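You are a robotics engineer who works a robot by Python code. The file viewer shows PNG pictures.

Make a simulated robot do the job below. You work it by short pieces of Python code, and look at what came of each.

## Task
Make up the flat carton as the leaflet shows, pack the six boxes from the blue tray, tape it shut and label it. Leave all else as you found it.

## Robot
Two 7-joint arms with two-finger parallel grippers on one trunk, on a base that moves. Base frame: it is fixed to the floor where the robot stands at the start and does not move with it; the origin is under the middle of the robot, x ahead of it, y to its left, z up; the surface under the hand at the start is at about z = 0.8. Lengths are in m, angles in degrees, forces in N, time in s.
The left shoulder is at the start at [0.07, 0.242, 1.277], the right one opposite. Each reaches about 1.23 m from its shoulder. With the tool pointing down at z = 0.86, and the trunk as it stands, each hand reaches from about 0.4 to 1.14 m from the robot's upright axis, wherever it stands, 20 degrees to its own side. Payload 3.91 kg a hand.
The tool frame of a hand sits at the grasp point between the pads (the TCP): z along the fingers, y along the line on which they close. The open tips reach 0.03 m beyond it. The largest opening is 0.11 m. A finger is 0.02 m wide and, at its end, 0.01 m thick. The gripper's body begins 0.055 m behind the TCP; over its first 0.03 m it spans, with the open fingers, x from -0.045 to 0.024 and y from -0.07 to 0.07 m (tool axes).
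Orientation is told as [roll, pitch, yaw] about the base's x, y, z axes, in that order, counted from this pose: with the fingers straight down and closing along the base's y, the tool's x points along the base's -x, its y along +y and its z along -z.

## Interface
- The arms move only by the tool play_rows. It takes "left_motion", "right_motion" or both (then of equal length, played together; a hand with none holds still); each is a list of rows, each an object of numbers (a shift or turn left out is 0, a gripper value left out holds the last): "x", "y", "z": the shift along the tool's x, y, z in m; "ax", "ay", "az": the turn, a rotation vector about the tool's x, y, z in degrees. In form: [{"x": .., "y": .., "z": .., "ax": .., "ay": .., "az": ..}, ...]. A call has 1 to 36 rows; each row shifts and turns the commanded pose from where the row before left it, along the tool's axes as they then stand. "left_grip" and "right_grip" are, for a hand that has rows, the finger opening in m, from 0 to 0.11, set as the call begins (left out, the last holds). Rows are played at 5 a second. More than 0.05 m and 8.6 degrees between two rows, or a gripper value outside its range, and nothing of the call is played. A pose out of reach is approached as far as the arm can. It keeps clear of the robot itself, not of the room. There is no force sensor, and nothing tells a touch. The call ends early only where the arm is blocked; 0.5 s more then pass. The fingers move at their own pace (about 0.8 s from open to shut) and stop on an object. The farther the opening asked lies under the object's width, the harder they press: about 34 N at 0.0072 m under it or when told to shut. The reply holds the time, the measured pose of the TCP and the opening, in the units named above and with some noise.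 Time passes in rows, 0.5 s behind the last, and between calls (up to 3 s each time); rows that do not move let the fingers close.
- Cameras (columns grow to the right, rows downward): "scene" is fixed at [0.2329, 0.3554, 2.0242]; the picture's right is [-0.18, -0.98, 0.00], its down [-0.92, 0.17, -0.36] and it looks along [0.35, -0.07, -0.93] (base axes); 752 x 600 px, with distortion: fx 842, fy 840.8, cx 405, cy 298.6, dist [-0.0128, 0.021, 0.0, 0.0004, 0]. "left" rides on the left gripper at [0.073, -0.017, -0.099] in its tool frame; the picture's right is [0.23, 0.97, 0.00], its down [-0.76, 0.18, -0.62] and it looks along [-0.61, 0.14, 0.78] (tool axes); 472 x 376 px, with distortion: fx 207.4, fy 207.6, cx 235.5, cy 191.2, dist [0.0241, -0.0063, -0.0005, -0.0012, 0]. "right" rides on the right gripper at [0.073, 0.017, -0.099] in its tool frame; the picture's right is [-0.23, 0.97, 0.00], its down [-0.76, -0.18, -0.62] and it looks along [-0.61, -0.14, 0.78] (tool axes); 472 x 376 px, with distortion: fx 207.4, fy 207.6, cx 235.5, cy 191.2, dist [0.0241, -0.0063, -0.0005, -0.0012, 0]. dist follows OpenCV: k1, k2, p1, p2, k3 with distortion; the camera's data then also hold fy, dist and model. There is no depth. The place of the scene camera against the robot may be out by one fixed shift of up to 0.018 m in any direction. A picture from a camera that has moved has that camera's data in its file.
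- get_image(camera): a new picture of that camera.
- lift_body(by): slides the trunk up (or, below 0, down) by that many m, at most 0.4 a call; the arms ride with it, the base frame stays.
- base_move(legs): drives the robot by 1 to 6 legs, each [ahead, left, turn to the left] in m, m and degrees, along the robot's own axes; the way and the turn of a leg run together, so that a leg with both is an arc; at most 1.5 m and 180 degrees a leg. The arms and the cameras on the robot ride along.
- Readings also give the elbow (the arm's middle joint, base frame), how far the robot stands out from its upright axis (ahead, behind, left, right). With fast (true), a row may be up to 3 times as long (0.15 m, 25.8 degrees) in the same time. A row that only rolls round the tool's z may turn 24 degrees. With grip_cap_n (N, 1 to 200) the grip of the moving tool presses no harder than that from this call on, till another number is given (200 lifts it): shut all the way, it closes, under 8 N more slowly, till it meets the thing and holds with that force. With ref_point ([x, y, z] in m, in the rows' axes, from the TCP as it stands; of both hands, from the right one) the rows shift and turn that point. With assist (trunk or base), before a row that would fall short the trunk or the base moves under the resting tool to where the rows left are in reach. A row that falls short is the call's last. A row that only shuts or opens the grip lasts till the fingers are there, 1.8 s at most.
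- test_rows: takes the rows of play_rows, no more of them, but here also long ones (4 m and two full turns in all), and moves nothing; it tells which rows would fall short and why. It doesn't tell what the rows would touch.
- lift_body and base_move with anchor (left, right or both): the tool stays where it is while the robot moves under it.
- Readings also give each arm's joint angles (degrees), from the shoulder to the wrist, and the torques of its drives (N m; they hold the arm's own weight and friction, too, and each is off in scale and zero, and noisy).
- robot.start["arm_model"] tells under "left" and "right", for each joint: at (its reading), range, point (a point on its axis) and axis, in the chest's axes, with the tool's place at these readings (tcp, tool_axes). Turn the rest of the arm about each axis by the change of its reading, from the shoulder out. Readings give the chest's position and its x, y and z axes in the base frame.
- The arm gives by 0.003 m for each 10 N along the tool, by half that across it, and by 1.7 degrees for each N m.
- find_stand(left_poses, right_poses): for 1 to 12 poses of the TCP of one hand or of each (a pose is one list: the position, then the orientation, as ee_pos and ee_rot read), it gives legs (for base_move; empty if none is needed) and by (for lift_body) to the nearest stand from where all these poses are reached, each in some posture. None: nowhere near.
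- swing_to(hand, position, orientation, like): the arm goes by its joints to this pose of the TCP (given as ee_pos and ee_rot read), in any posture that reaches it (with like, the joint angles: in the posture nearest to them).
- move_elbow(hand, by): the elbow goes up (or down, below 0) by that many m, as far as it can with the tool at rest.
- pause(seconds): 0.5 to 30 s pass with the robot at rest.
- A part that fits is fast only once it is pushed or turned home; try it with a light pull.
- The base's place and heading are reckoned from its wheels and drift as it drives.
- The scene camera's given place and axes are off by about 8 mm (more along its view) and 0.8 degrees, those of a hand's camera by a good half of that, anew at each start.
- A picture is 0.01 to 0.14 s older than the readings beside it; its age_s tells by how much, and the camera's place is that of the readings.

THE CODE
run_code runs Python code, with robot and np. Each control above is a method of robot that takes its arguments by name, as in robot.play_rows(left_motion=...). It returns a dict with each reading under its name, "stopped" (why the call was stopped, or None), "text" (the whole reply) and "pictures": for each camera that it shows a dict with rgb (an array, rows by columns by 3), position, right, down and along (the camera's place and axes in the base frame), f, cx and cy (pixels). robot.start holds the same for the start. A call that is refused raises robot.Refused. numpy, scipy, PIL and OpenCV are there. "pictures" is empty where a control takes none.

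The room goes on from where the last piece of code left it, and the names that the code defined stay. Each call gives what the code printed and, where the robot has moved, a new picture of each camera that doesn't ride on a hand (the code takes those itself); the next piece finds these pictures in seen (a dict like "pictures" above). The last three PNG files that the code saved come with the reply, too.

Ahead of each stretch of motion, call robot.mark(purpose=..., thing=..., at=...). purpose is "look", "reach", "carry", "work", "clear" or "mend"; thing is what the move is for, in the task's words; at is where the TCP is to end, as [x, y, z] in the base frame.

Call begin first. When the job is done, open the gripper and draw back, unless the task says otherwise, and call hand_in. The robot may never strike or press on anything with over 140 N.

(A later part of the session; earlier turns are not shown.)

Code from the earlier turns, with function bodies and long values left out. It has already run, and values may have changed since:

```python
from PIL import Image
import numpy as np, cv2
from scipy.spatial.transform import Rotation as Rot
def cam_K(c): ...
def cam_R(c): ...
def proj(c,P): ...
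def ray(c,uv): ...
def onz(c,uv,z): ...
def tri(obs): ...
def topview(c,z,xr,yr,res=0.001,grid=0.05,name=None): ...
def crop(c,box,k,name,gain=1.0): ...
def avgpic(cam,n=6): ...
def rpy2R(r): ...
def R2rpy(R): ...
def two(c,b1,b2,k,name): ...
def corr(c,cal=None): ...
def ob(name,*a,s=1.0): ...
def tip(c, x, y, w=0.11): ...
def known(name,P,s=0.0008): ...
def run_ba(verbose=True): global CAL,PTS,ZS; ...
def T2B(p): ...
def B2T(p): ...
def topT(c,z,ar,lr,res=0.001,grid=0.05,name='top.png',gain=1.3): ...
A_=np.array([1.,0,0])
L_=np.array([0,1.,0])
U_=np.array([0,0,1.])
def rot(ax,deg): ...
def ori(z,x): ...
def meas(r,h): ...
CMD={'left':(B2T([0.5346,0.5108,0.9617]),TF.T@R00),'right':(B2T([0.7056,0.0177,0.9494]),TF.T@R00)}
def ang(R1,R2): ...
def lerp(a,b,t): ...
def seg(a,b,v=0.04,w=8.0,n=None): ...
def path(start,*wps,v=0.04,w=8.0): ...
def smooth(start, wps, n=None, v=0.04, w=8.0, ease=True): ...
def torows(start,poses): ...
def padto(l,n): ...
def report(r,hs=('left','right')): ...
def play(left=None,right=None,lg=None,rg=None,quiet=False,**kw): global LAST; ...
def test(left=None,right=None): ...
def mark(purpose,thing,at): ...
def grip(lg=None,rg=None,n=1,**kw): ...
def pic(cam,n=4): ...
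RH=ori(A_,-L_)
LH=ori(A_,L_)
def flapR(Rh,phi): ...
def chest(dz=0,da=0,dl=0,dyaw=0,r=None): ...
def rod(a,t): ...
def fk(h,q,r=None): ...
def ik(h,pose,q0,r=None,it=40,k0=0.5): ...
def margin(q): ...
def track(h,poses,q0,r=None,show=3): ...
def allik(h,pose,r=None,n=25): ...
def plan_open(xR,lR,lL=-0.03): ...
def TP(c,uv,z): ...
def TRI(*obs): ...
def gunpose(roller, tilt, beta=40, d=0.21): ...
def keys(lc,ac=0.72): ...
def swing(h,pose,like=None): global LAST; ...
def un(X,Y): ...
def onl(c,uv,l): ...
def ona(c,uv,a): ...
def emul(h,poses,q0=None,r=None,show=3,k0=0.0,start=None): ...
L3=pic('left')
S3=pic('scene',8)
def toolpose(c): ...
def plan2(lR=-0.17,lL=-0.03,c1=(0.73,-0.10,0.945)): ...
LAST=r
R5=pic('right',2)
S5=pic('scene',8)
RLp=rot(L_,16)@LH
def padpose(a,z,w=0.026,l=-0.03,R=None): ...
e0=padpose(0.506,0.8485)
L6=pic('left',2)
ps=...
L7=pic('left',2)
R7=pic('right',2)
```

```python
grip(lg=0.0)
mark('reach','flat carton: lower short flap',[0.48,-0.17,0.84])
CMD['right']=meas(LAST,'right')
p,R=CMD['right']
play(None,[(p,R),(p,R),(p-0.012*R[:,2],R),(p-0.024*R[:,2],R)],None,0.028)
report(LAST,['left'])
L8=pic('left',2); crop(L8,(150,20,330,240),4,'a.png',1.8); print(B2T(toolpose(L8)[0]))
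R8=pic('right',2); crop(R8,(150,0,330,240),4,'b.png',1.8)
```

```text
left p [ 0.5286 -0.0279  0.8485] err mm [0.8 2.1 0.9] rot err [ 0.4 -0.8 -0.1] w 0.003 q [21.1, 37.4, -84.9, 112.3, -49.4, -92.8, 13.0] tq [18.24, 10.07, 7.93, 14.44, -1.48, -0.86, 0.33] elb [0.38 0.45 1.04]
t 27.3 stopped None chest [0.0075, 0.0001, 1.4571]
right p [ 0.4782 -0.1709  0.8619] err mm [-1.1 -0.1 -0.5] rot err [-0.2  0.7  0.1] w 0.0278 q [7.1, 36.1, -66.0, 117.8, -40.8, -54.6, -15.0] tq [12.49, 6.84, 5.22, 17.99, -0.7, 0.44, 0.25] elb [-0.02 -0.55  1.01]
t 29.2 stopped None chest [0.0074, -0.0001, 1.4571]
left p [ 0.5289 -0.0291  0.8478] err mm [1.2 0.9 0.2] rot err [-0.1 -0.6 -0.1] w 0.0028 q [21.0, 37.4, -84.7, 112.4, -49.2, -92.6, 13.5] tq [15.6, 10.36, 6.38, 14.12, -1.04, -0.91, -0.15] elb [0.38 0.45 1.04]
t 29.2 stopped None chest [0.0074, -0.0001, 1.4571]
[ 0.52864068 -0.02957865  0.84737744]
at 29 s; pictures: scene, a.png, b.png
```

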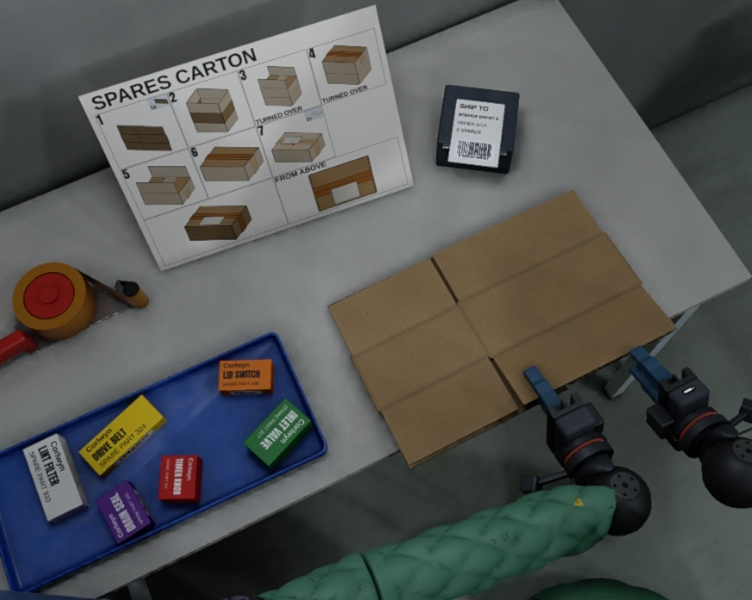

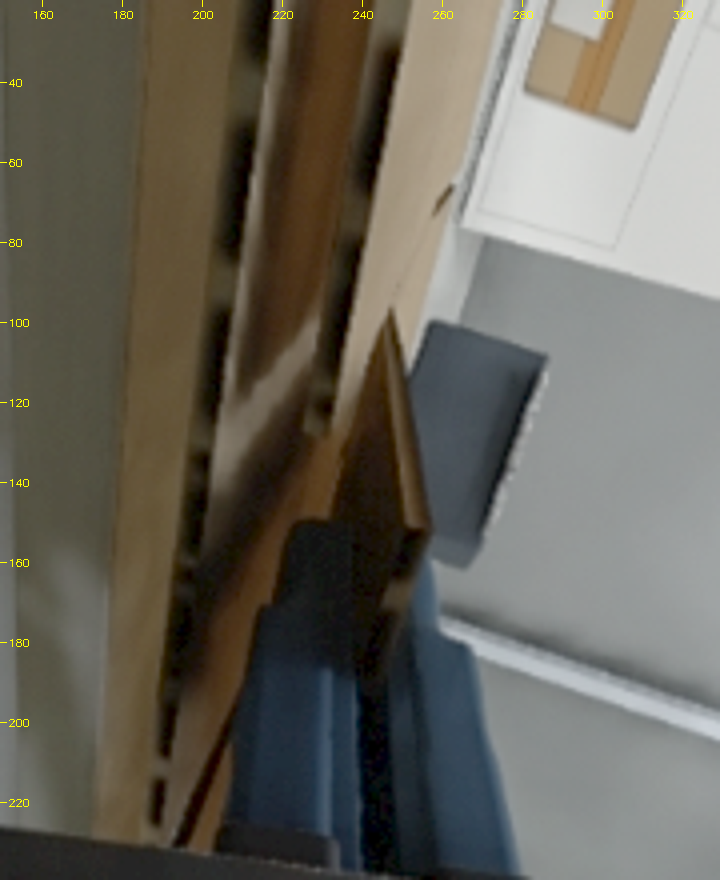

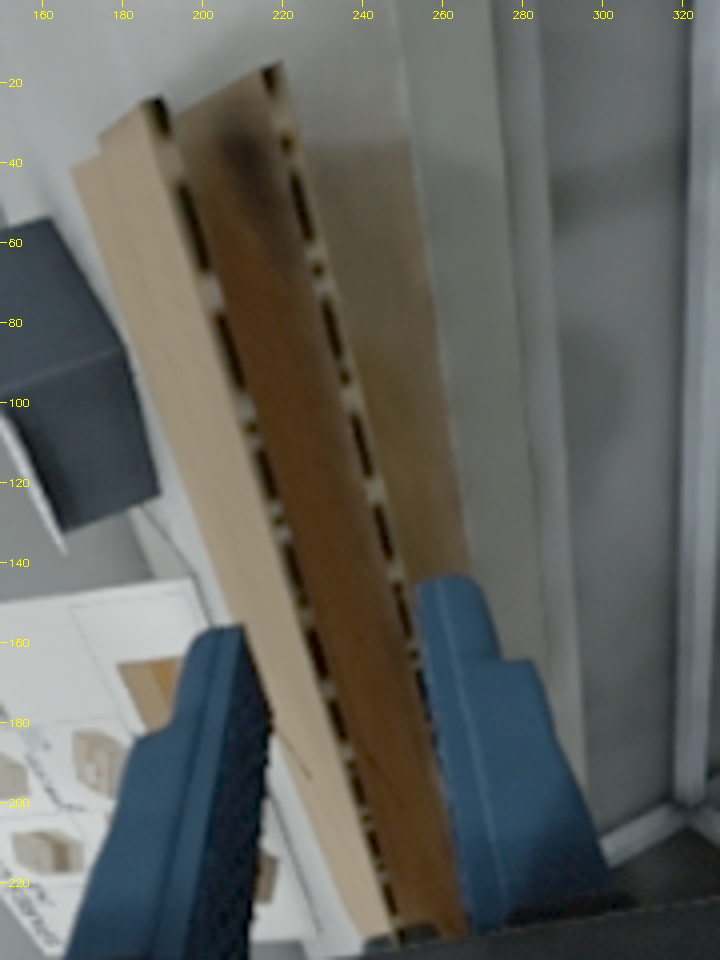

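```python
print('DC edge',ona(R8,[(215,17),(220,15),(245,135),(248.5,135),(259,195)],0.519).round(4))
print('BC edge',ona(R8,[(184,24),(189,23),(220,140),(224,140)],0.515).round(4))
mark('work','flat carton: upper long flap',[0.532,-0.03,0.86])
piv=np.array([0.603,0,0.830]); p,R=CMD['left']
pl=[(piv+rot(L_,x)@(p-piv),rot(L_,x)@R) for x in (3,6,9,10)]
RRp=rot(L_,7)@RH
pr=seg(CMD['right'],(np.array([0.476,-0.17,0.838]),RRp),n=4)
play(pl,pr,None,0.016)
R9=pic('right',2); crop(R9,(150,0,330,240),4,'b.png',1.8); print(B2T(toolpose(R9)[0]))
L9=pic('left',2); crop(L9,(150,20,330,240),4,'a.png',1.8)
```

```text
DC edge [[ 0.519  -0.2477  0.8346]
 [ 0.519  -0.2479  0.8316]
 [ 0.519  -0.1809  0.8319]
 [ 0.519  -0.1798  0.8292]
 [ 0.519  -0.1224  0.8307]]
BC edge [[ 0.515  -0.2481  0.8527]
 [ 0.515  -0.248   0.8501]
 [ 0.515  -0.1865  0.852 ]
 [ 0.515  -0.1854  0.8493]]
left p [ 0.5327 -0.0295  0.8596] err mm [ 0.8  0.5 -0.8] rot err [-0.  -1.2 -0. ] w 0.0029 q [21.4, 38.6, -81.7, 116.7, -38.4, -91.3, 9.5] tq [15.98, 12.37, 7.1, 14.52, -0.58, -0.36, -0.2] elb [0.38 0.46 1.04]
right p [ 0.4753 -0.1704  0.8376] err mm [-0.7 -0.4 -0.4] rot err [-0.   0.7  0.5] w 0.016 q [2.7, 34.2, -64.8, 109.2, -73.1, -47.8, 7.8] tq [11.41, 8.39, 4.72, 17.37, -0.66, 0.05, 0.29] elb [-0.04 -0.53  1.  ]
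t 30.5 stopped None chest [0.007, 0.001, 1.4564]
[ 0.47738139 -0.17030694  0.83632283]
at 30 s; pictures: scene, b.png, a.png
```

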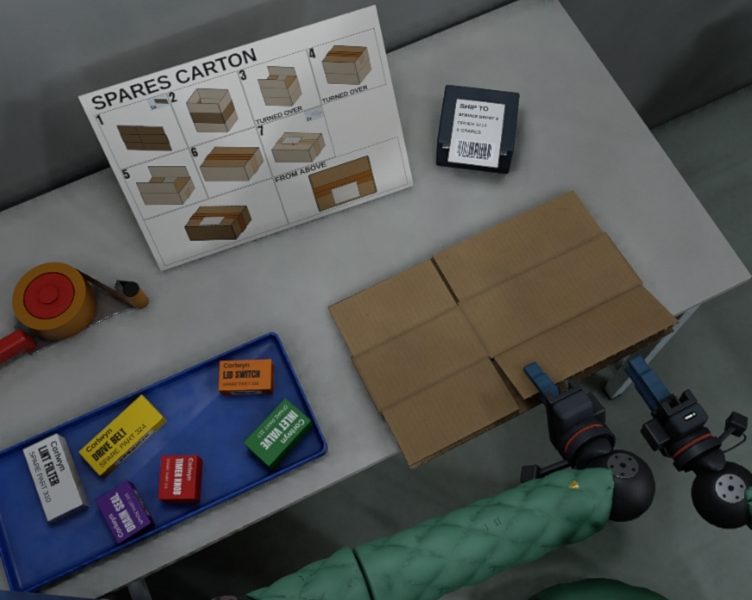

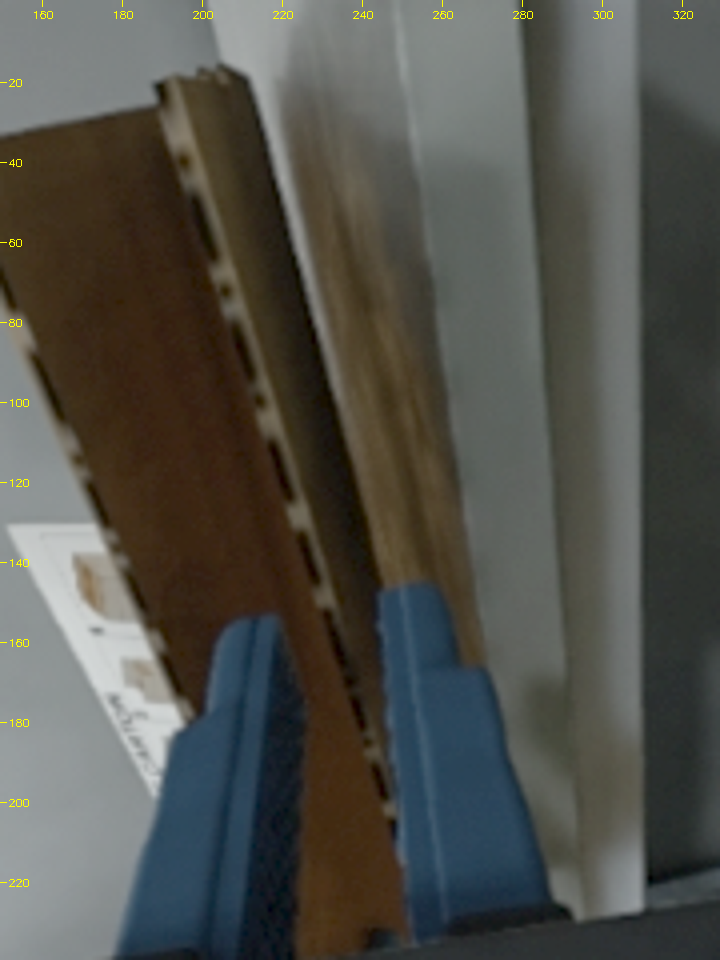

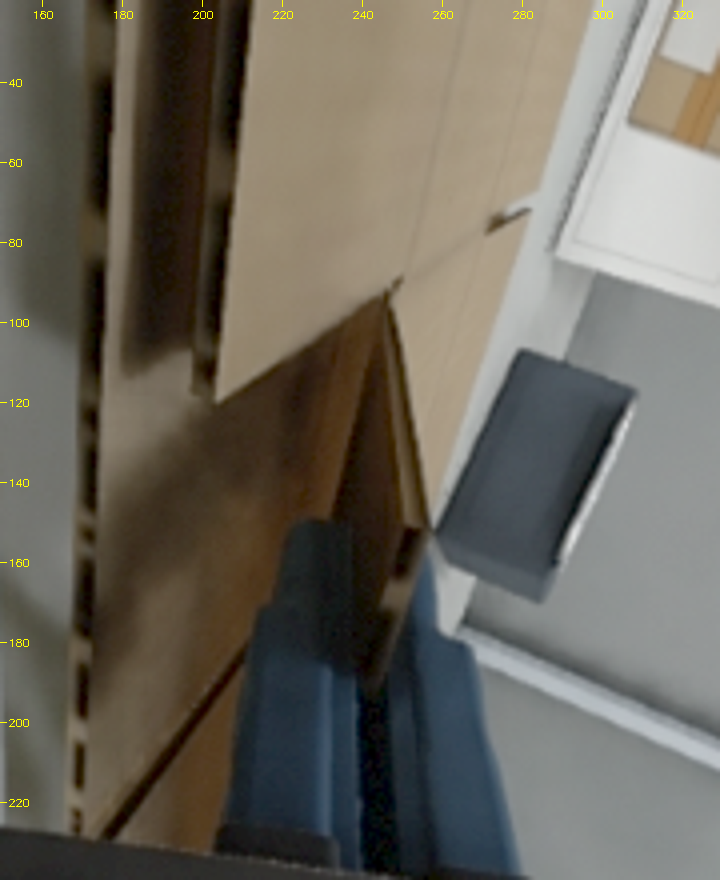

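```python
print('DC edge',ona(R9,[(187.5,21),(192,19),(221.5,127),(225,127),(240,185),(243,185)],0.519).round(4))
print('BC edge',ona(R9,[(174,130),(178,130)],0.52).round(4))
S9=pic('scene',8); crop(S9,(480,180,700,440),4,'c.png',1.6)
mark('reach','flat carton: lower short flap',[0.531,-0.17,0.83])
p,R=CMD['right']
t=(np.array([0.531,-0.17,0.8305]),RRp)
play(None,seg(CMD['right'],t,v=0.015))
R10=pic('right',2); crop(R10,(130,0,330,240),4,'b.png',1.8); print(B2T(toolpose(R10)[0]))
```

```text
DC edge [[ 0.519  -0.2485  0.8365]
 [ 0.519  -0.2487  0.8341]
 [ 0.519  -0.1925  0.8343]
 [ 0.519  -0.1919  0.8321]
 [ 0.519  -0.1419  0.8325]
 [ 0.519  -0.1411  0.8301]]
BC edge [[ 0.52   -0.1987  0.865 ]
 [ 0.52   -0.198   0.8626]]
right p [ 0.5303 -0.1717  0.8286] err mm [-0.7 -1.7 -1.9] rot err [-0.1  0.7  0.4] w 0.016 q [6.5, 31.2, -64.1, 104.7, -70.6, -45.6, 7.6] tq [14.95, 5.99, 4.45, 17.63, -0.67, 0.08, 0.47] elb [-0.01 -0.51  0.98]
t 31.8 stopped None chest [0.0079, 0.0007, 1.4566]
[ 0.53077476 -0.17115324  0.82807156]
at 32 s; pictures: scene, c.png, b.png
```

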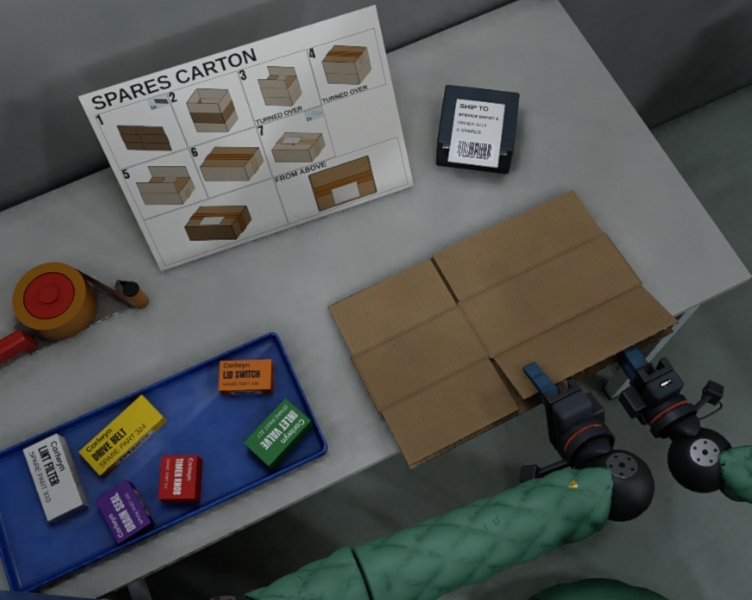

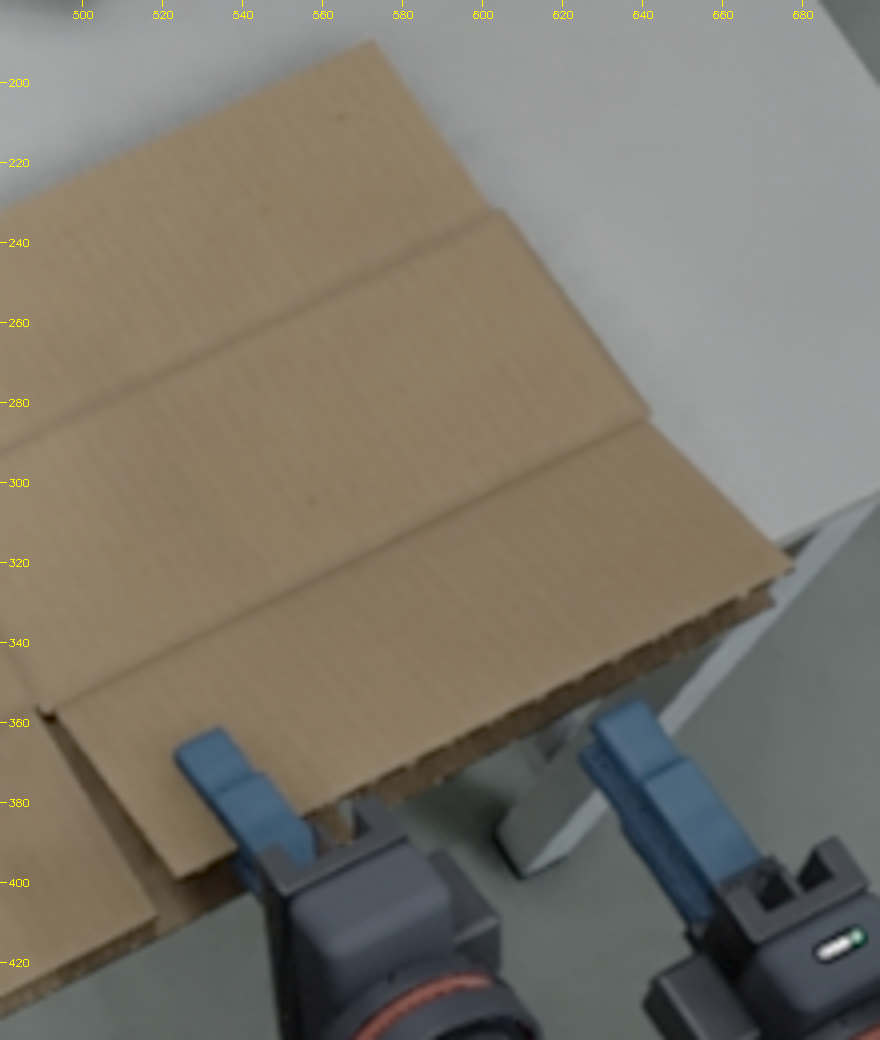

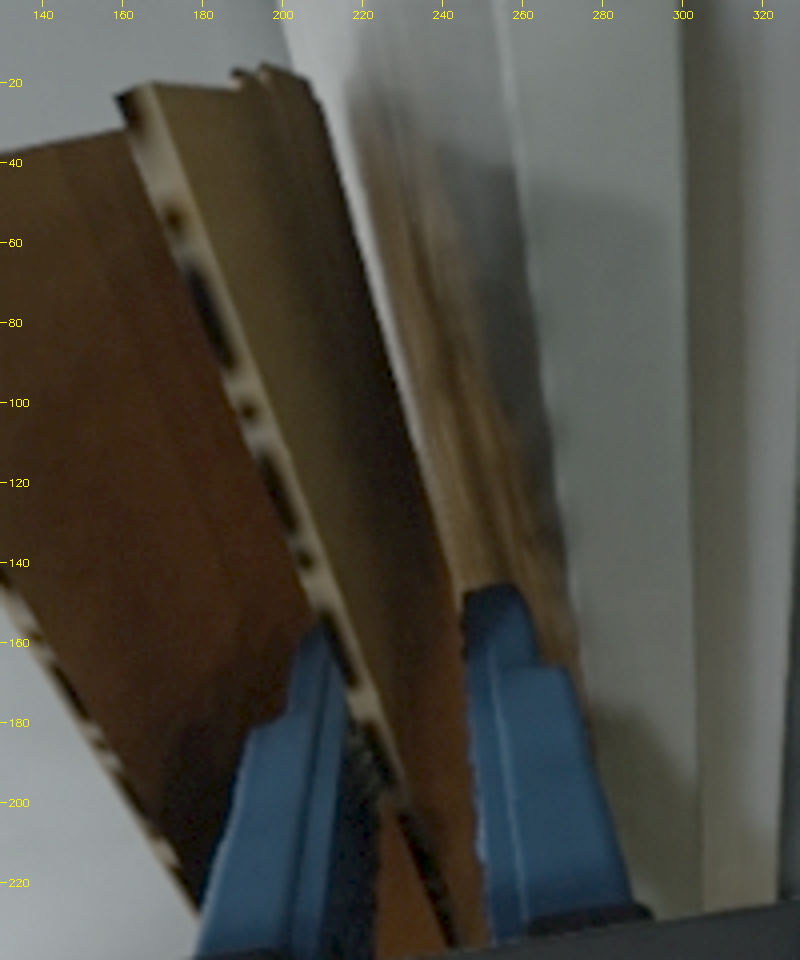

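```python
grip(rg=0.0); report(LAST,['left'])
Cn=TP(S9,[(641.5,283)],0.831)[0]; Cf=TP(S9,[(606,232)],0.821)[0]; Bn=TRI((S9,(488.5,356.5)),(L9,(249.5,89)))[0]; Bf=TRI((S9,(457,305)),(L9,(271,77)))[0]
print(Cn.round(4),Cf.round(4),Bn.round(4),Bf.round(4))
CL,CW,HL,HS,FL,TK=0.26,0.18,0.051,0.048,0.09,0.003
yaw=np.degrees(np.arctan2(((Cn+Cf)/2-(Bn+Bf)/2)[0],((Bn+Bf)/2-(Cn+Cf)/2)[1])); print('yaw',yaw)
Cc=(Cn+Cf)/2+np.array([0,0.002,-0.003]); Rb=rot(U_,yaw)@rot(L_,5.8)
def T4(p,R): M=np.eye(4); M[:3,:3]=R; M[:3,3]=p; return M
def frames(Cc,Rb,th,fBC,fDC):
    # body frame: origin on hinge C, x along the sleeve (away from held flaps), y along C->B, z outward of panel BC
    B=T4(Cc,Rb)
    F1=B@T4([-HL,0,0.0015],rot(L_,fBC))
    F2=B@T4([0,0,0],rot(A_,-th))@T4([-HS,0,-0.0015],rot(L_,fDC))
    return F1,F2
pLm,RLm=meas(LAST,'left'); pRm,RRm=meas(LAST,'right')
F1,F2=frames(Cc,Rb,2.2,18.5,0.5)
GL=np.linalg.inv(F1)@T4(*CMD['left']); GR=np.linalg.inv(F2)@T4(pRm,RRm)
print(GL.round(4)); print(GR.round(4)); print(Cc)
```

```text
right p [ 0.529  -0.1704  0.8288] err mm [-2.  -0.4 -1.7] rot err [-0.3  0.6  0.5] w 0.0029 q [6.5, 31.2, -64.1, 104.7, -70.7, -45.6, 7.4] tq [14.24, 5.9, 3.98, 15.27, -0.48, -0.1, 0.56] elb [-0.   -0.51  0.98]
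t 32.3 stopped None chest [0.0076, 0.0006, 1.4566]
left p [ 0.533  -0.0289  0.8609] err mm [1.  1.1 0.5] rot err [ 0.4 -1.  -0.1] w 0.0029 q [21.4, 38.5, -81.7, 116.8, -38.0, -91.5, 8.9] tq [15.65, 10.99, 7.1, 13.83, -0.98, -0.75, 0.14] elb [0.38 0.46 1.05]
t 32.3 stopped None chest [0.0076, 0.0006, 1.4566]
[ 0.6041 -0.2491  0.831 ] [ 0.7036 -0.2501  0.821 ] [0.6052 0.0103 0.829 ] [0.6996 0.0107 0.8191]
yaw 0.3287884433980488
[[ 5.200e-03  2.970e-02  9.995e-01 -7.650e-02]
 [ 1.000e+00 -2.500e-03 -5.200e-03  2.183e-01]
 [ 2.400e-03  9.996e-01 -2.970e-02 -8.000e-04]
 [ 0.000e+00  0.000e+00  0.000e+00  1.000e+00]]
[[ 0.0024 -0.0227  0.9997 -0.0763]
 [-0.9995  0.0328  0.0031  0.0782]
 [-0.0329 -0.9992 -0.0226 -0.003 ]
 [ 0.      0.      0.      1.    ]]
[ 0.65386642 -0.24762673  0.823     ]
at 32 s; pictures: scene
```

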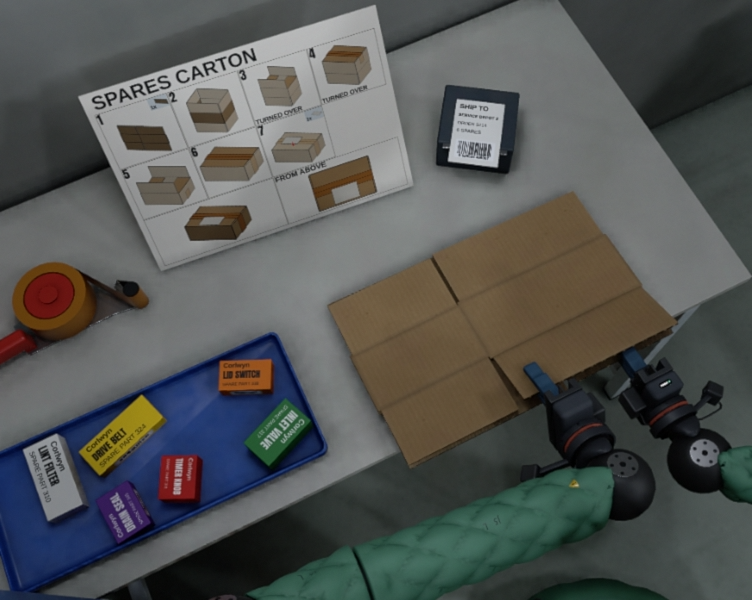

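```python
def rebase(h,dp=(0,0,0),dr=(0,0,0)):
    CMD[h]=(CMD[h][0]+np.array(dp)/1000.,Rot.from_rotvec(np.radians(dr)).as_matrix()@CMD[h][1])
rebase('right',(-1,-1,-1.5),(-0.1,0.7,0.4)); rebase('left',(0,1.3,0.2),(-0.15,0,0))
GLi=T4([-0.0765,0.2193,0],LH); GRi=T4([-0.0763,0.0782,0],RH)
def hands(Cc,Rb,th,fBC=0,fDC=0):
    F1,F2=frames(Cc,Rb,th,fBC,fDC); a=F1@GLi; b=F2@GRi
    return (a[:3,3],a[:3,:3]),(b[:3,3],b[:3,:3])
def ss(x): x=np.clip(x,0,1); return x*x*(3-2*x)
def lying(th):
    pitch=5.8*(1-ss((th-8)/40)); Rb=rot(L_,pitch); f=19.5*(1-ss((th-8)/55))
    d=Rb@np.array([0,CW*np.cos(np.radians(th)),-CW*np.sin(np.radians(th))])
    D=np.array([0.6535,-0.068-0.09*ss((th-30)/80),0.8015+0.003+0.141*np.sin(np.radians(pitch))])
    return D-d,Rb,th,f,0
for th in (2.2,):
    a,b=hands(*lying(th)); print(a[0]-CMD['left'][0],ang(a[1],CMD['left'][1]),b[0]-CMD['right'][0],ang(b[1],CMD['right'][1]))
P=[hands(*lying(t)) for t in (4,8,13,19,25,31,37,42,45)]
mark('work','flat carton: open it to a sleeve',P[-1][0][0])
play([p[0] for p in P],[p[1] for p in P])
L11=pic('left',2); crop(L11,(0,0,472,376),2,'a.png',1.5); R11=pic('right',2); crop(R11,(0,0,472,376),2,'b.png',1.5)
```

```text
[0.00250969 0.00013268 0.00439596] 0.7158908576955104 [7.97709553e-05 1.21745340e-03 4.70688794e-03] 2.82596242113881
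left p [0.526  0.0172 0.9405] err mm [-0.5  1.5  0.3] rot err [-0.3  0.  -0.2] w 0.0028 q [22.1, 44.0, -85.5, 122.1, -58.3, -97.0, 10.6] tq [16.24, 13.4, 7.81, 15.42, -1.67, -0.64, -0.38] elb [0.39 0.5  1.08]
right p [ 0.5298 -0.1494  0.8767] err mm [ 0.4 -0.1  0.8] rot err [ 0.4  0.2 -0.3] w 0.003 q [10.4, 31.4, -69.5, 107.3, -76.0, -52.5, -33.8] tq [16.94, 2.75, 3.97, 17.69, -1.08, 0.33, -0.01] elb [ 0.02 -0.52  0.99]
t 34.6 stopped None chest [0.008, 0.0012, 1.4565]
at 35 s; pictures: scene, a.png, b.png
```

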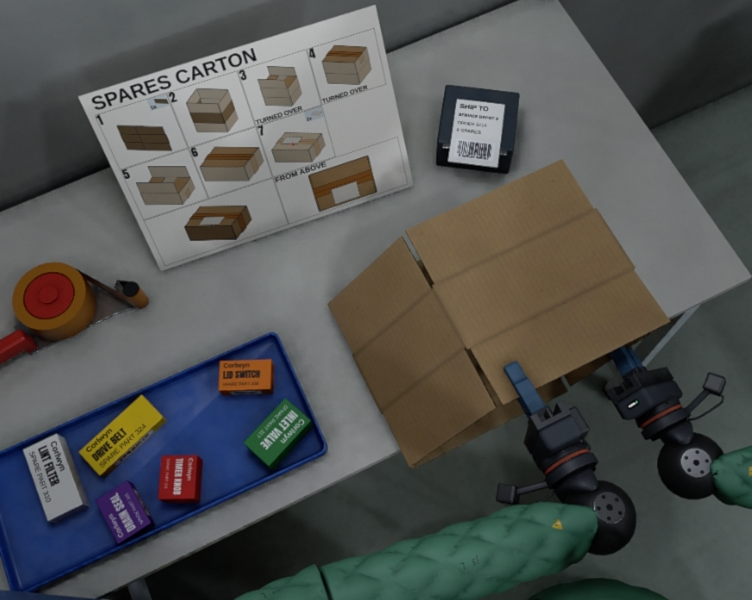

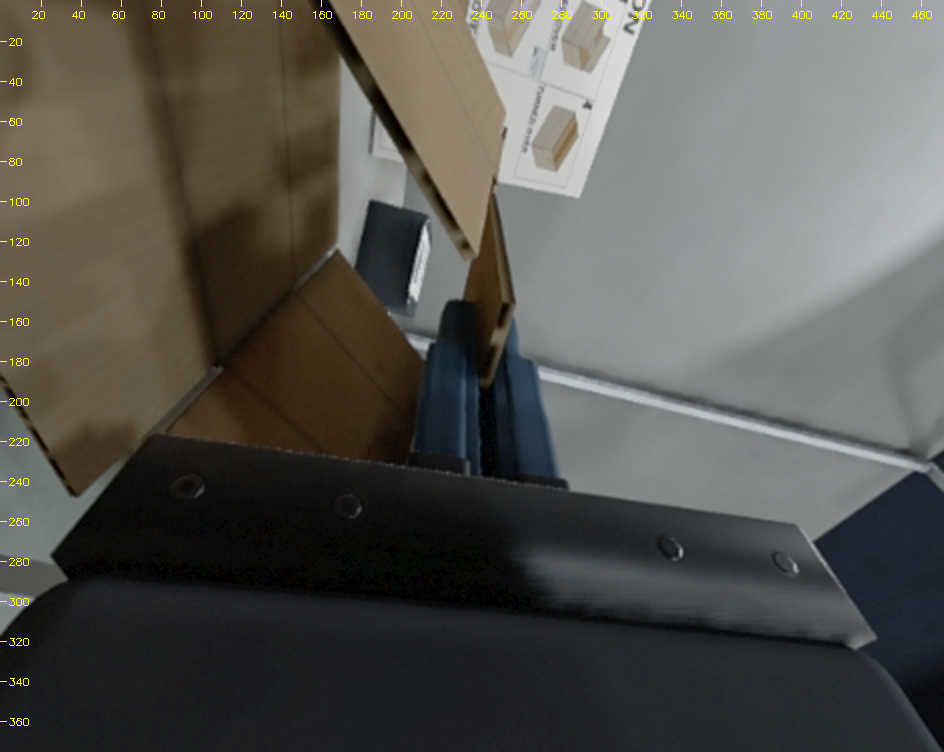

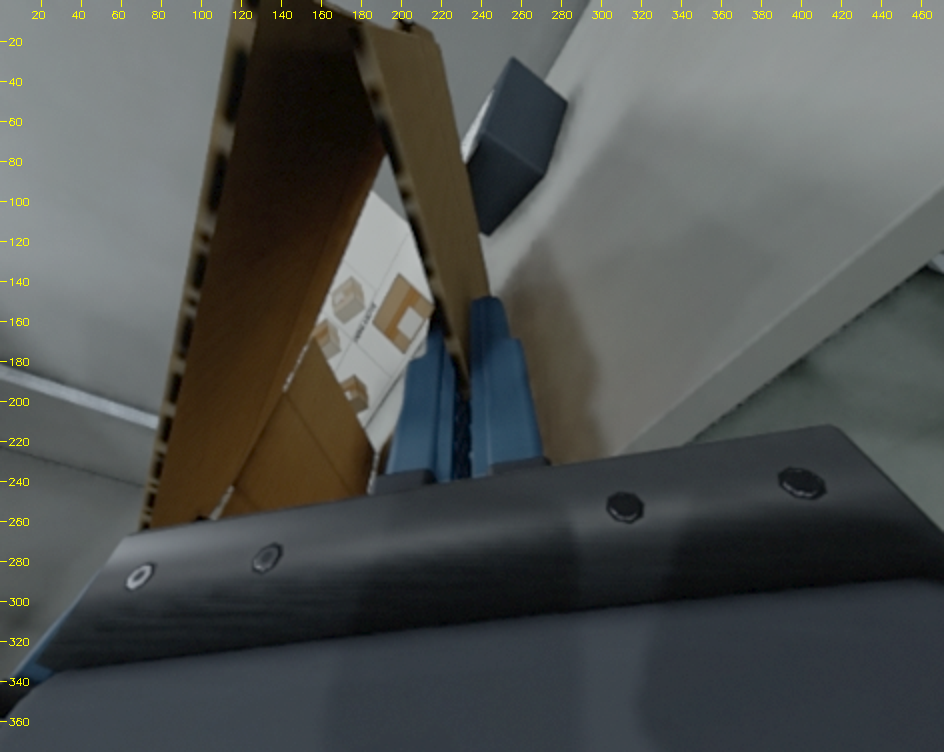

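```python
def carton_polys(Cc,Rb,th,fl=None):
    # returns polygons; fl: dict side->(angle at held end, angle at other end), inward positive
    fl=fl or {}; c,s=np.cos(np.radians(th)),np.sin(np.radians(th))
    C=np.zeros(3); B=np.array([0,CL,0]); D=np.array([0,CW*c,-CW*s]); A=B+D; cen=(A+C)/2; out=[]
    for nm,p,q,h in (('BC',B,C,HL),('DC',C,D,HS),('AD',D,A,HL),('AB',A,B,HS)):
        u=(q-p)/np.linalg.norm(q-p); n=np.cross(A_,u); n*=np.sign(n@(cen-p))
        o=-n*0.0015
        out.append([p+o-A_*h,q+o-A_*h,q+o+A_*h,p+o+A_*h])
        for sg,f in zip((-1,1),fl.get(nm,(0,0))):
            d=sg*A_*np.cos(np.radians(f))+n*np.sin(np.radians(f)); p2=p+o+u*0.003+sg*A_*h; q2=q+o-u*0.003+sg*A_*h
            out.append([p2,q2,q2+d*FL,p2+d*FL])
    return [Cc+np.array(P)@Rb.T for P in out]
def overlay(c,polys,name,box=None,k=3,gain=1.5,closed=True):
    cc=corr(c); box=box or (0,0,c['rgb'].shape[1],c['rgb'].shape[0]); crop(c,box,k,name,gain); a=np.array(Image.open(name))
    for P in polys:
        P=np.array(P); n=len(P)
        for i in range(n if closed else n-1):
            Q=np.linspace(P[i],P[(i+1)%n],12); uv=proj(cc,T2B(Q)); uv=uv[(np.abs(uv)<3000).all(1)]
            if len(uv)>1: cv2.polylines(a,[np.round((uv-box[:2]+0.5)*k).astype(np.int32)],False,(0,255,255),1,cv2.LINE_AA)
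    Image.fromarray(a).save(name)
P=[hands(*lying(t)) for t in (50,57,64,71,78,85,91,95)]
play([p[0] for p in P],[p[1] for p in P])
S12=pic('scene',4); overlay(S12,carton_polys(*lying(95)[:3]),'a.png',(300,130,752,500))
```

```text
left p [0.5264 0.0855 0.986 ] err mm [0.4 0.2 0.7] rot err [-0.1 -0.1 -0.1] w 0.0028 q [22.3, 52.6, -86.4, 128.0, -62.9, -97.9, 12.6] tq [14.54, 16.44, 6.95, 14.34, -1.45, -0.06, -0.45] elb [0.38 0.56 1.13]
right p [ 0.5295 -0.141   0.9043] err mm [ 0.3  1.3 -1.7] rot err [ 1.   0.1 -0.4] w 0.0034 q [15.0, 32.7, -74.4, 110.5, -71.6, -57.2, -85.7] tq [17.6, 3.15, 3.31, 19.38, -1.39, 0.71, -0.79] elb [ 0.05 -0.54  1.  ]
t 36.7 stopped None chest [0.0073, 0.0019, 1.4574]
at 37 s; pictures: scene, a.png
```

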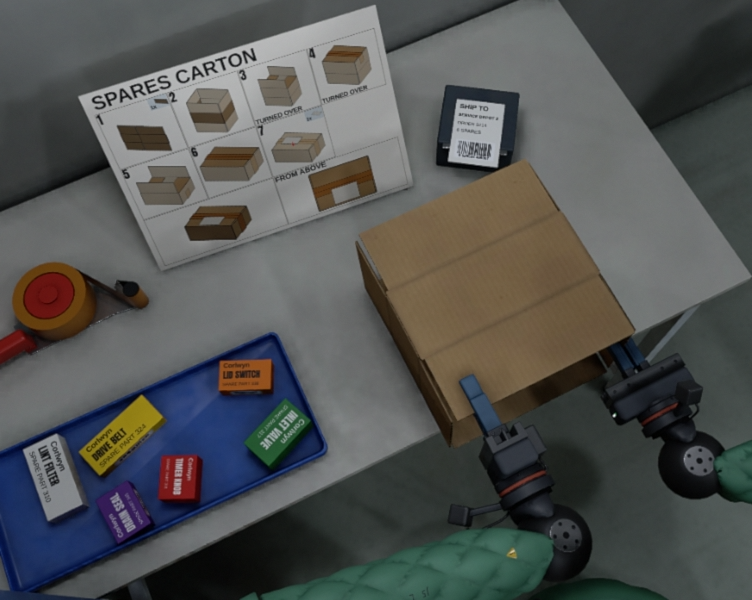

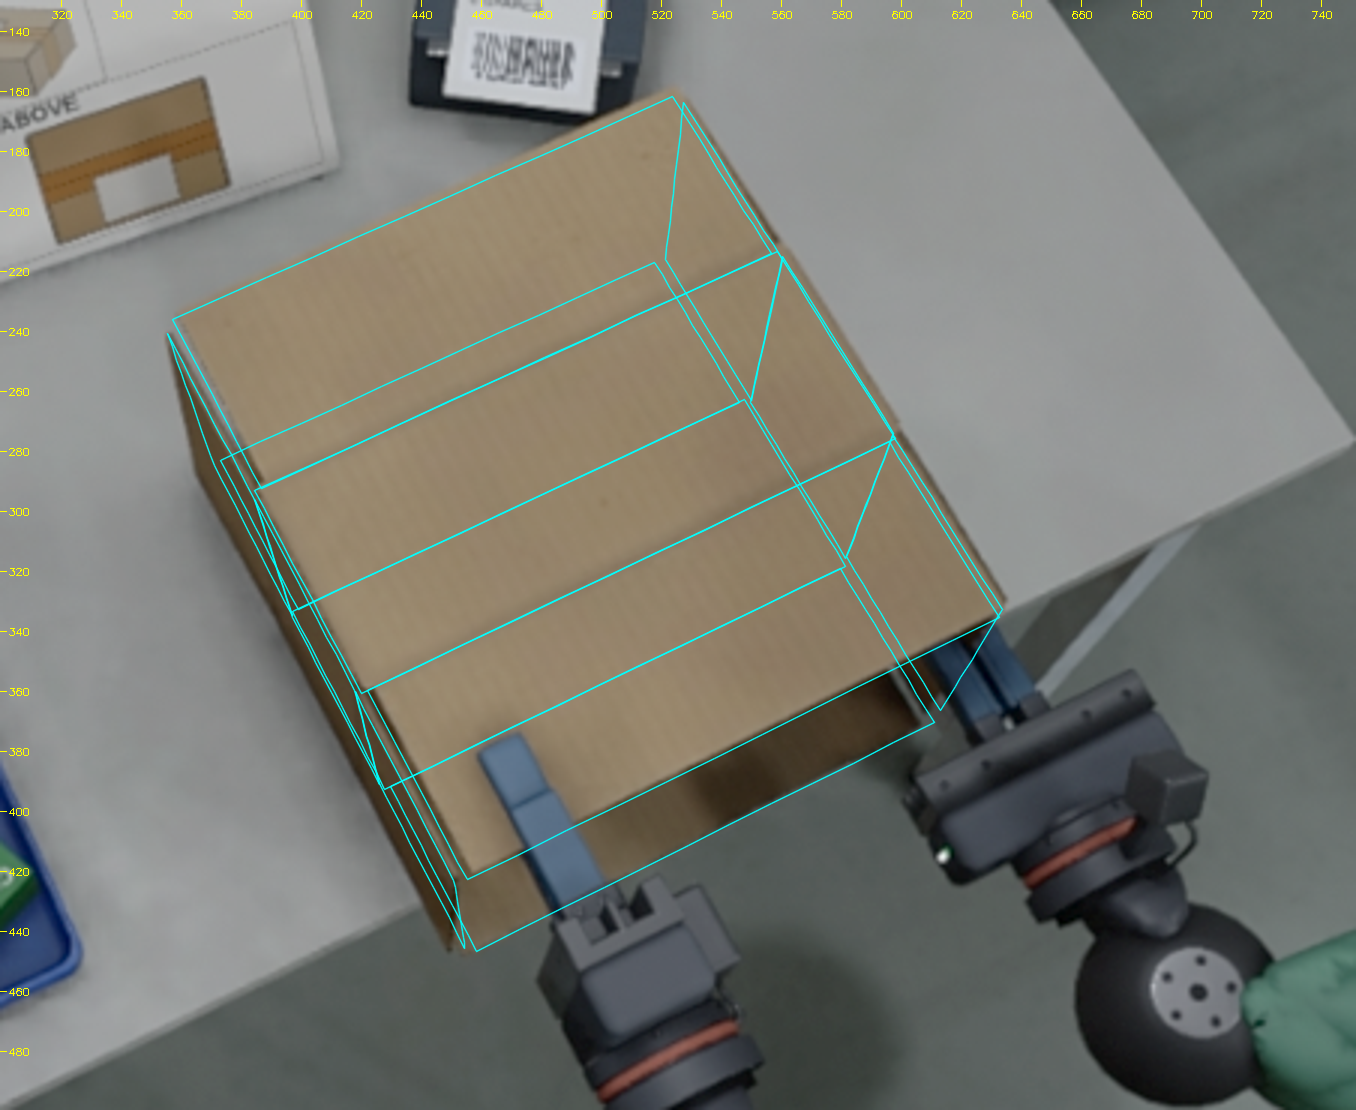

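```python
print('foot FL',TRI((S3,(436,164)),(L3,(284.5,100.5))))
print('top FL',TRI((S3,(437.5,141.5)),(L3,(310,110))))
print('foot FR',TRI((S3,(507.5,172.5)),(L3,(265.5,143))))
print('label FL',TRI((S3,(447,161.5)),(R5,(166.5,141))))
print('label',TP(S3,[(447,161.5),(498,167.5),(504.7,103.7),(456,98)],0.882).round(4))
Cs,Rb0,_,_,_=lying(95); 
def cen2C(cen,Rb,th=90): return np.array(cen)-Rb@np.array([0,CL/2+CW/2*np.cos(np.radians(th)),-CW/2*np.sin(np.radians(th))])
c0=Cs+np.array([0,CL/2,-CW/2]); c1=np.array([0.712,-0.10,0.8005+0.141+0.012])
P=[]; N=17
for i in range(1,N+1):
    t=i/N; phi=90*ss((t-0.08)/0.92)*0.35+90*np.clip((t-0.08)/0.92,0,1)*0.65; Rb=rot(L_,phi); th=90+5*max(0,1-i/2)
    s=1-(1-t)**2.2
    need=0.8005+0.141*np.sin(np.radians(phi))+0.093*np.cos(np.radians(phi))+0.012+0.03*np.sin(np.pi*t)**1.5*(t>0.3)*ss((t-0.3)/0.3)
    cen=np.array([c0[0]+(0.69-c0[0])*s+(c1[0]-0.69)*ss((t-0.7)/0.3),c0[1]+(c1[1]-c0[1])*s,need if i>1 else c0[2]+0.006])
    P.append(hands(cen2C(cen,Rb,th),Rb,th))
    far=cen+Rb@np.array([0.141,0,0.093]); print(i,round(phi),cen.round(3),'far edge',far.round(3)[[0,2]])
pl=[p[0] for p in P]; pr=[p[1] for p in P]
print(max(np.linalg.norm(b[0]-a[0]) for q in (pl,pr) for a,b in zip(q[:-1],q[1:])),max(ang(a[1],b[1]) for a,b in zip(pl[:-1],pl[1:])))
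emul('left',pl); emul('right',pr); test(pl,pr);
```

```text
foot FL (array([ 0.93897712, -0.07498283,  0.79953963]), [array([-0.5,  0.2]), array([-0.1,  0.3])])
top FL (array([ 0.93881161, -0.07524729,  0.86830826]), [array([-0.4,  0.1]), array([-0.1,  0.3])])
foot FR (array([ 0.87242817, -0.17113045,  0.80157283]), [array([-0.3,  0.1]), array([-0. ,  0.2])])
label FL (array([ 0.89909575, -0.07333915,  0.87337951]), [array([ 0.9, -1.1]), array([0.8, 0.7])])
label [[ 0.8936 -0.0685  0.882 ]
 [ 0.85   -0.1328  0.882 ]
 [ 0.9456 -0.197   0.882 ]
 [ 0.9889 -0.1337  0.882 ]]
1 0 [ 0.658 -0.016  0.9  ] far edge [0.799 0.993]
2 3 [ 0.662 -0.027  0.912] far edge [0.807 0.998]
3 7 [ 0.666 -0.037  0.922] far edge [0.818 0.997]
4 12 [ 0.67  -0.047  0.933] far edge [0.827 0.994]
5 18 [ 0.673 -0.055  0.944] far edge [0.836 0.989]
6 24 [ 0.676 -0.063  0.957] far edge [0.843 0.984]
7 30 [ 0.679 -0.07   0.973] far edge [0.847 0.982]
8 37 [ 0.681 -0.076  0.99 ] far edge [0.85  0.979]
9 44 [ 0.683 -0.082  1.003] far edge [0.849 0.972]
10 51 [ 0.685 -0.086  1.009] far edge [0.846 0.959]
11 57 [ 0.686 -0.09   1.007] far edge [0.841 0.939]
12 64 [ 0.688 -0.093  1.001] far edge [0.833 0.916]
13 70 [ 0.691 -0.096  0.993] far edge [0.827 0.893]
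14 76 [ 0.697 -0.098  0.984] far edge [0.822 0.87 ]
15 81 [ 0.704 -0.099  0.973] far edge [0.818 0.848]
16 86 [ 0.71  -0.1    0.962] far edge [0.813 0.828]
17 90 [ 0.712 -0.1    0.954] far edge [0.805 0.812]
0.030945578751144096 6.752333204815672
0 [ 23.  52. -86. 127. -61. -97.  12.] err 0.000 m 17 elb [0.39 0.56 1.13]
3 [ 28.  51. -80. 134. -41. -96.   3.] err 0.000 m 10 elb [0.42 0.54 1.14]
6 [ 36.  49. -68. 138.  -9. -99.  -5.] err 0.000 m 6 elb [0.47 0.52 1.16]
9 [  43.   46.  -57.  132.   23. -102.  -12.] err 0.000 m 12 elb [0.51 0.48 1.18]
12 [  45.   43.  -51.  119.   44. -103.  -18.] err 0.000 m 12 elb [0.53 0.45 1.18]
15 [  47.   39.  -50.  103.   56. -103.  -26.] err 0.000 m 12 elb [0.54 0.42 1.17]
16 [  47.   37.  -50.   99.   58. -104.  -28.] err 0.000 m 11 elb [0.55 0.41 1.17]
max elbow l 0.56 min margin 6
0 [ 16.  33. -74. 110. -70. -56. -84.] err 0.000 m 34 elb [ 0.05 -0.54  1.  ]
3 [ 20.  37. -71. 120. -44. -57. -99.] err 0.000 m 24 elb [ 0.07 -0.58  1.03]
6 [  31.   38.  -68.  128.   -9.  -70. -116.] err 0.000 m 16 elb [ 0.14 -0.62  1.08]
9 [  42.   35.  -63.  126.   23.  -86. -124.] err 0.000 m 18 elb [ 0.22 -0.62  1.13]
12 [  48.   30.  -60.  115.   43.  -96. -130.] err 0.000 m 19 elb [ 0.28 -0.59  1.15]
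15 [  52.   24.  -60.  100.   54. -103. -135.] err 0.000 m 12 elb [ 0.34 -0.56  1.16]
16 [  53.   23.  -60.   96.   56. -104. -137.] err 0.000 m 11 elb [ 0.35 -0.54  1.16]
max elbow l -0.54 min margin 11
every row is in reach
at 37 s; pictures: scene
```

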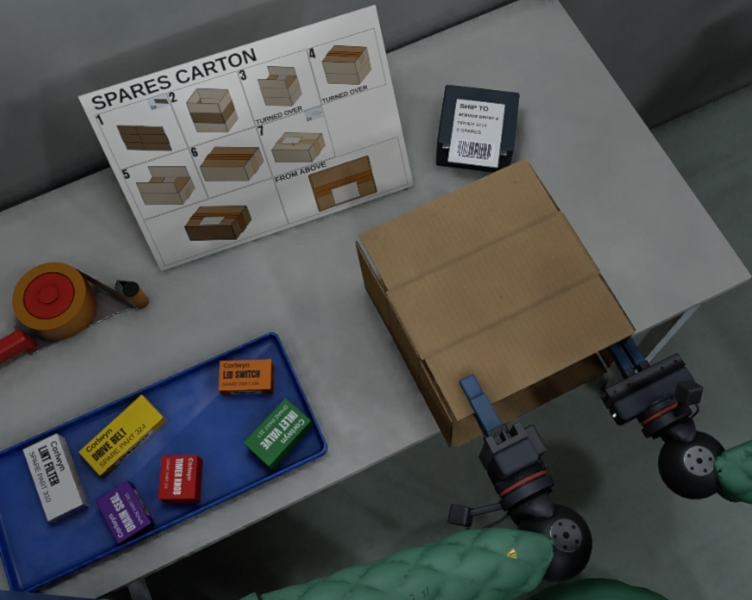

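```python
mark('carry','carton: stand the sleeve upright',pl[-1][0]-U_*0.012)
play(pl,pr)
Cst=cen2C(c1,rot(L_,90)); S13=pic('scene',4); overlay(S13,carton_polys(Cst,rot(L_,90),90),'a.png',(380,90,752,420))
L13=pic('left',2); R13=pic('right',2); overlay(L13,carton_polys(Cst,rot(L_,90),90),'b.png',k=2); overlay(R13,carton_polys(Cst,rot(L_,90),90),'c.png',k=2)
```

```text
left p [ 0.8041 -0.0097  1.0824] err mm [0.6 1.  1.4] rot err [-0.3 -0.1  0.3] w 0.0028 q [47.9, 39.0, -51.4, 102.1, 59.8, -103.0, -25.0] tq [37.18, 9.2, 13.05, 9.35, -0.33, -0.12, -0.44] elb [0.55 0.42 1.18]
right p [ 0.7236 -0.2317  1.0755] err mm [-0.2 -0.2 -2.3] rot err [-0.7 -0.1 -1. ] w 0.0029 q [54.7, 24.8, -63.5, 98.8, 58.3, -103.1, -132.8] tq [48.48, -4.25, 15.91, 13.68, 0.12, 0.77, -0.24] elb [ 0.34 -0.56  1.18]
t 40.6 stopped None chest [0.0164, 0.0013, 1.4568]
at 41 s; pictures: scene, a.png, b.png, c.png
```

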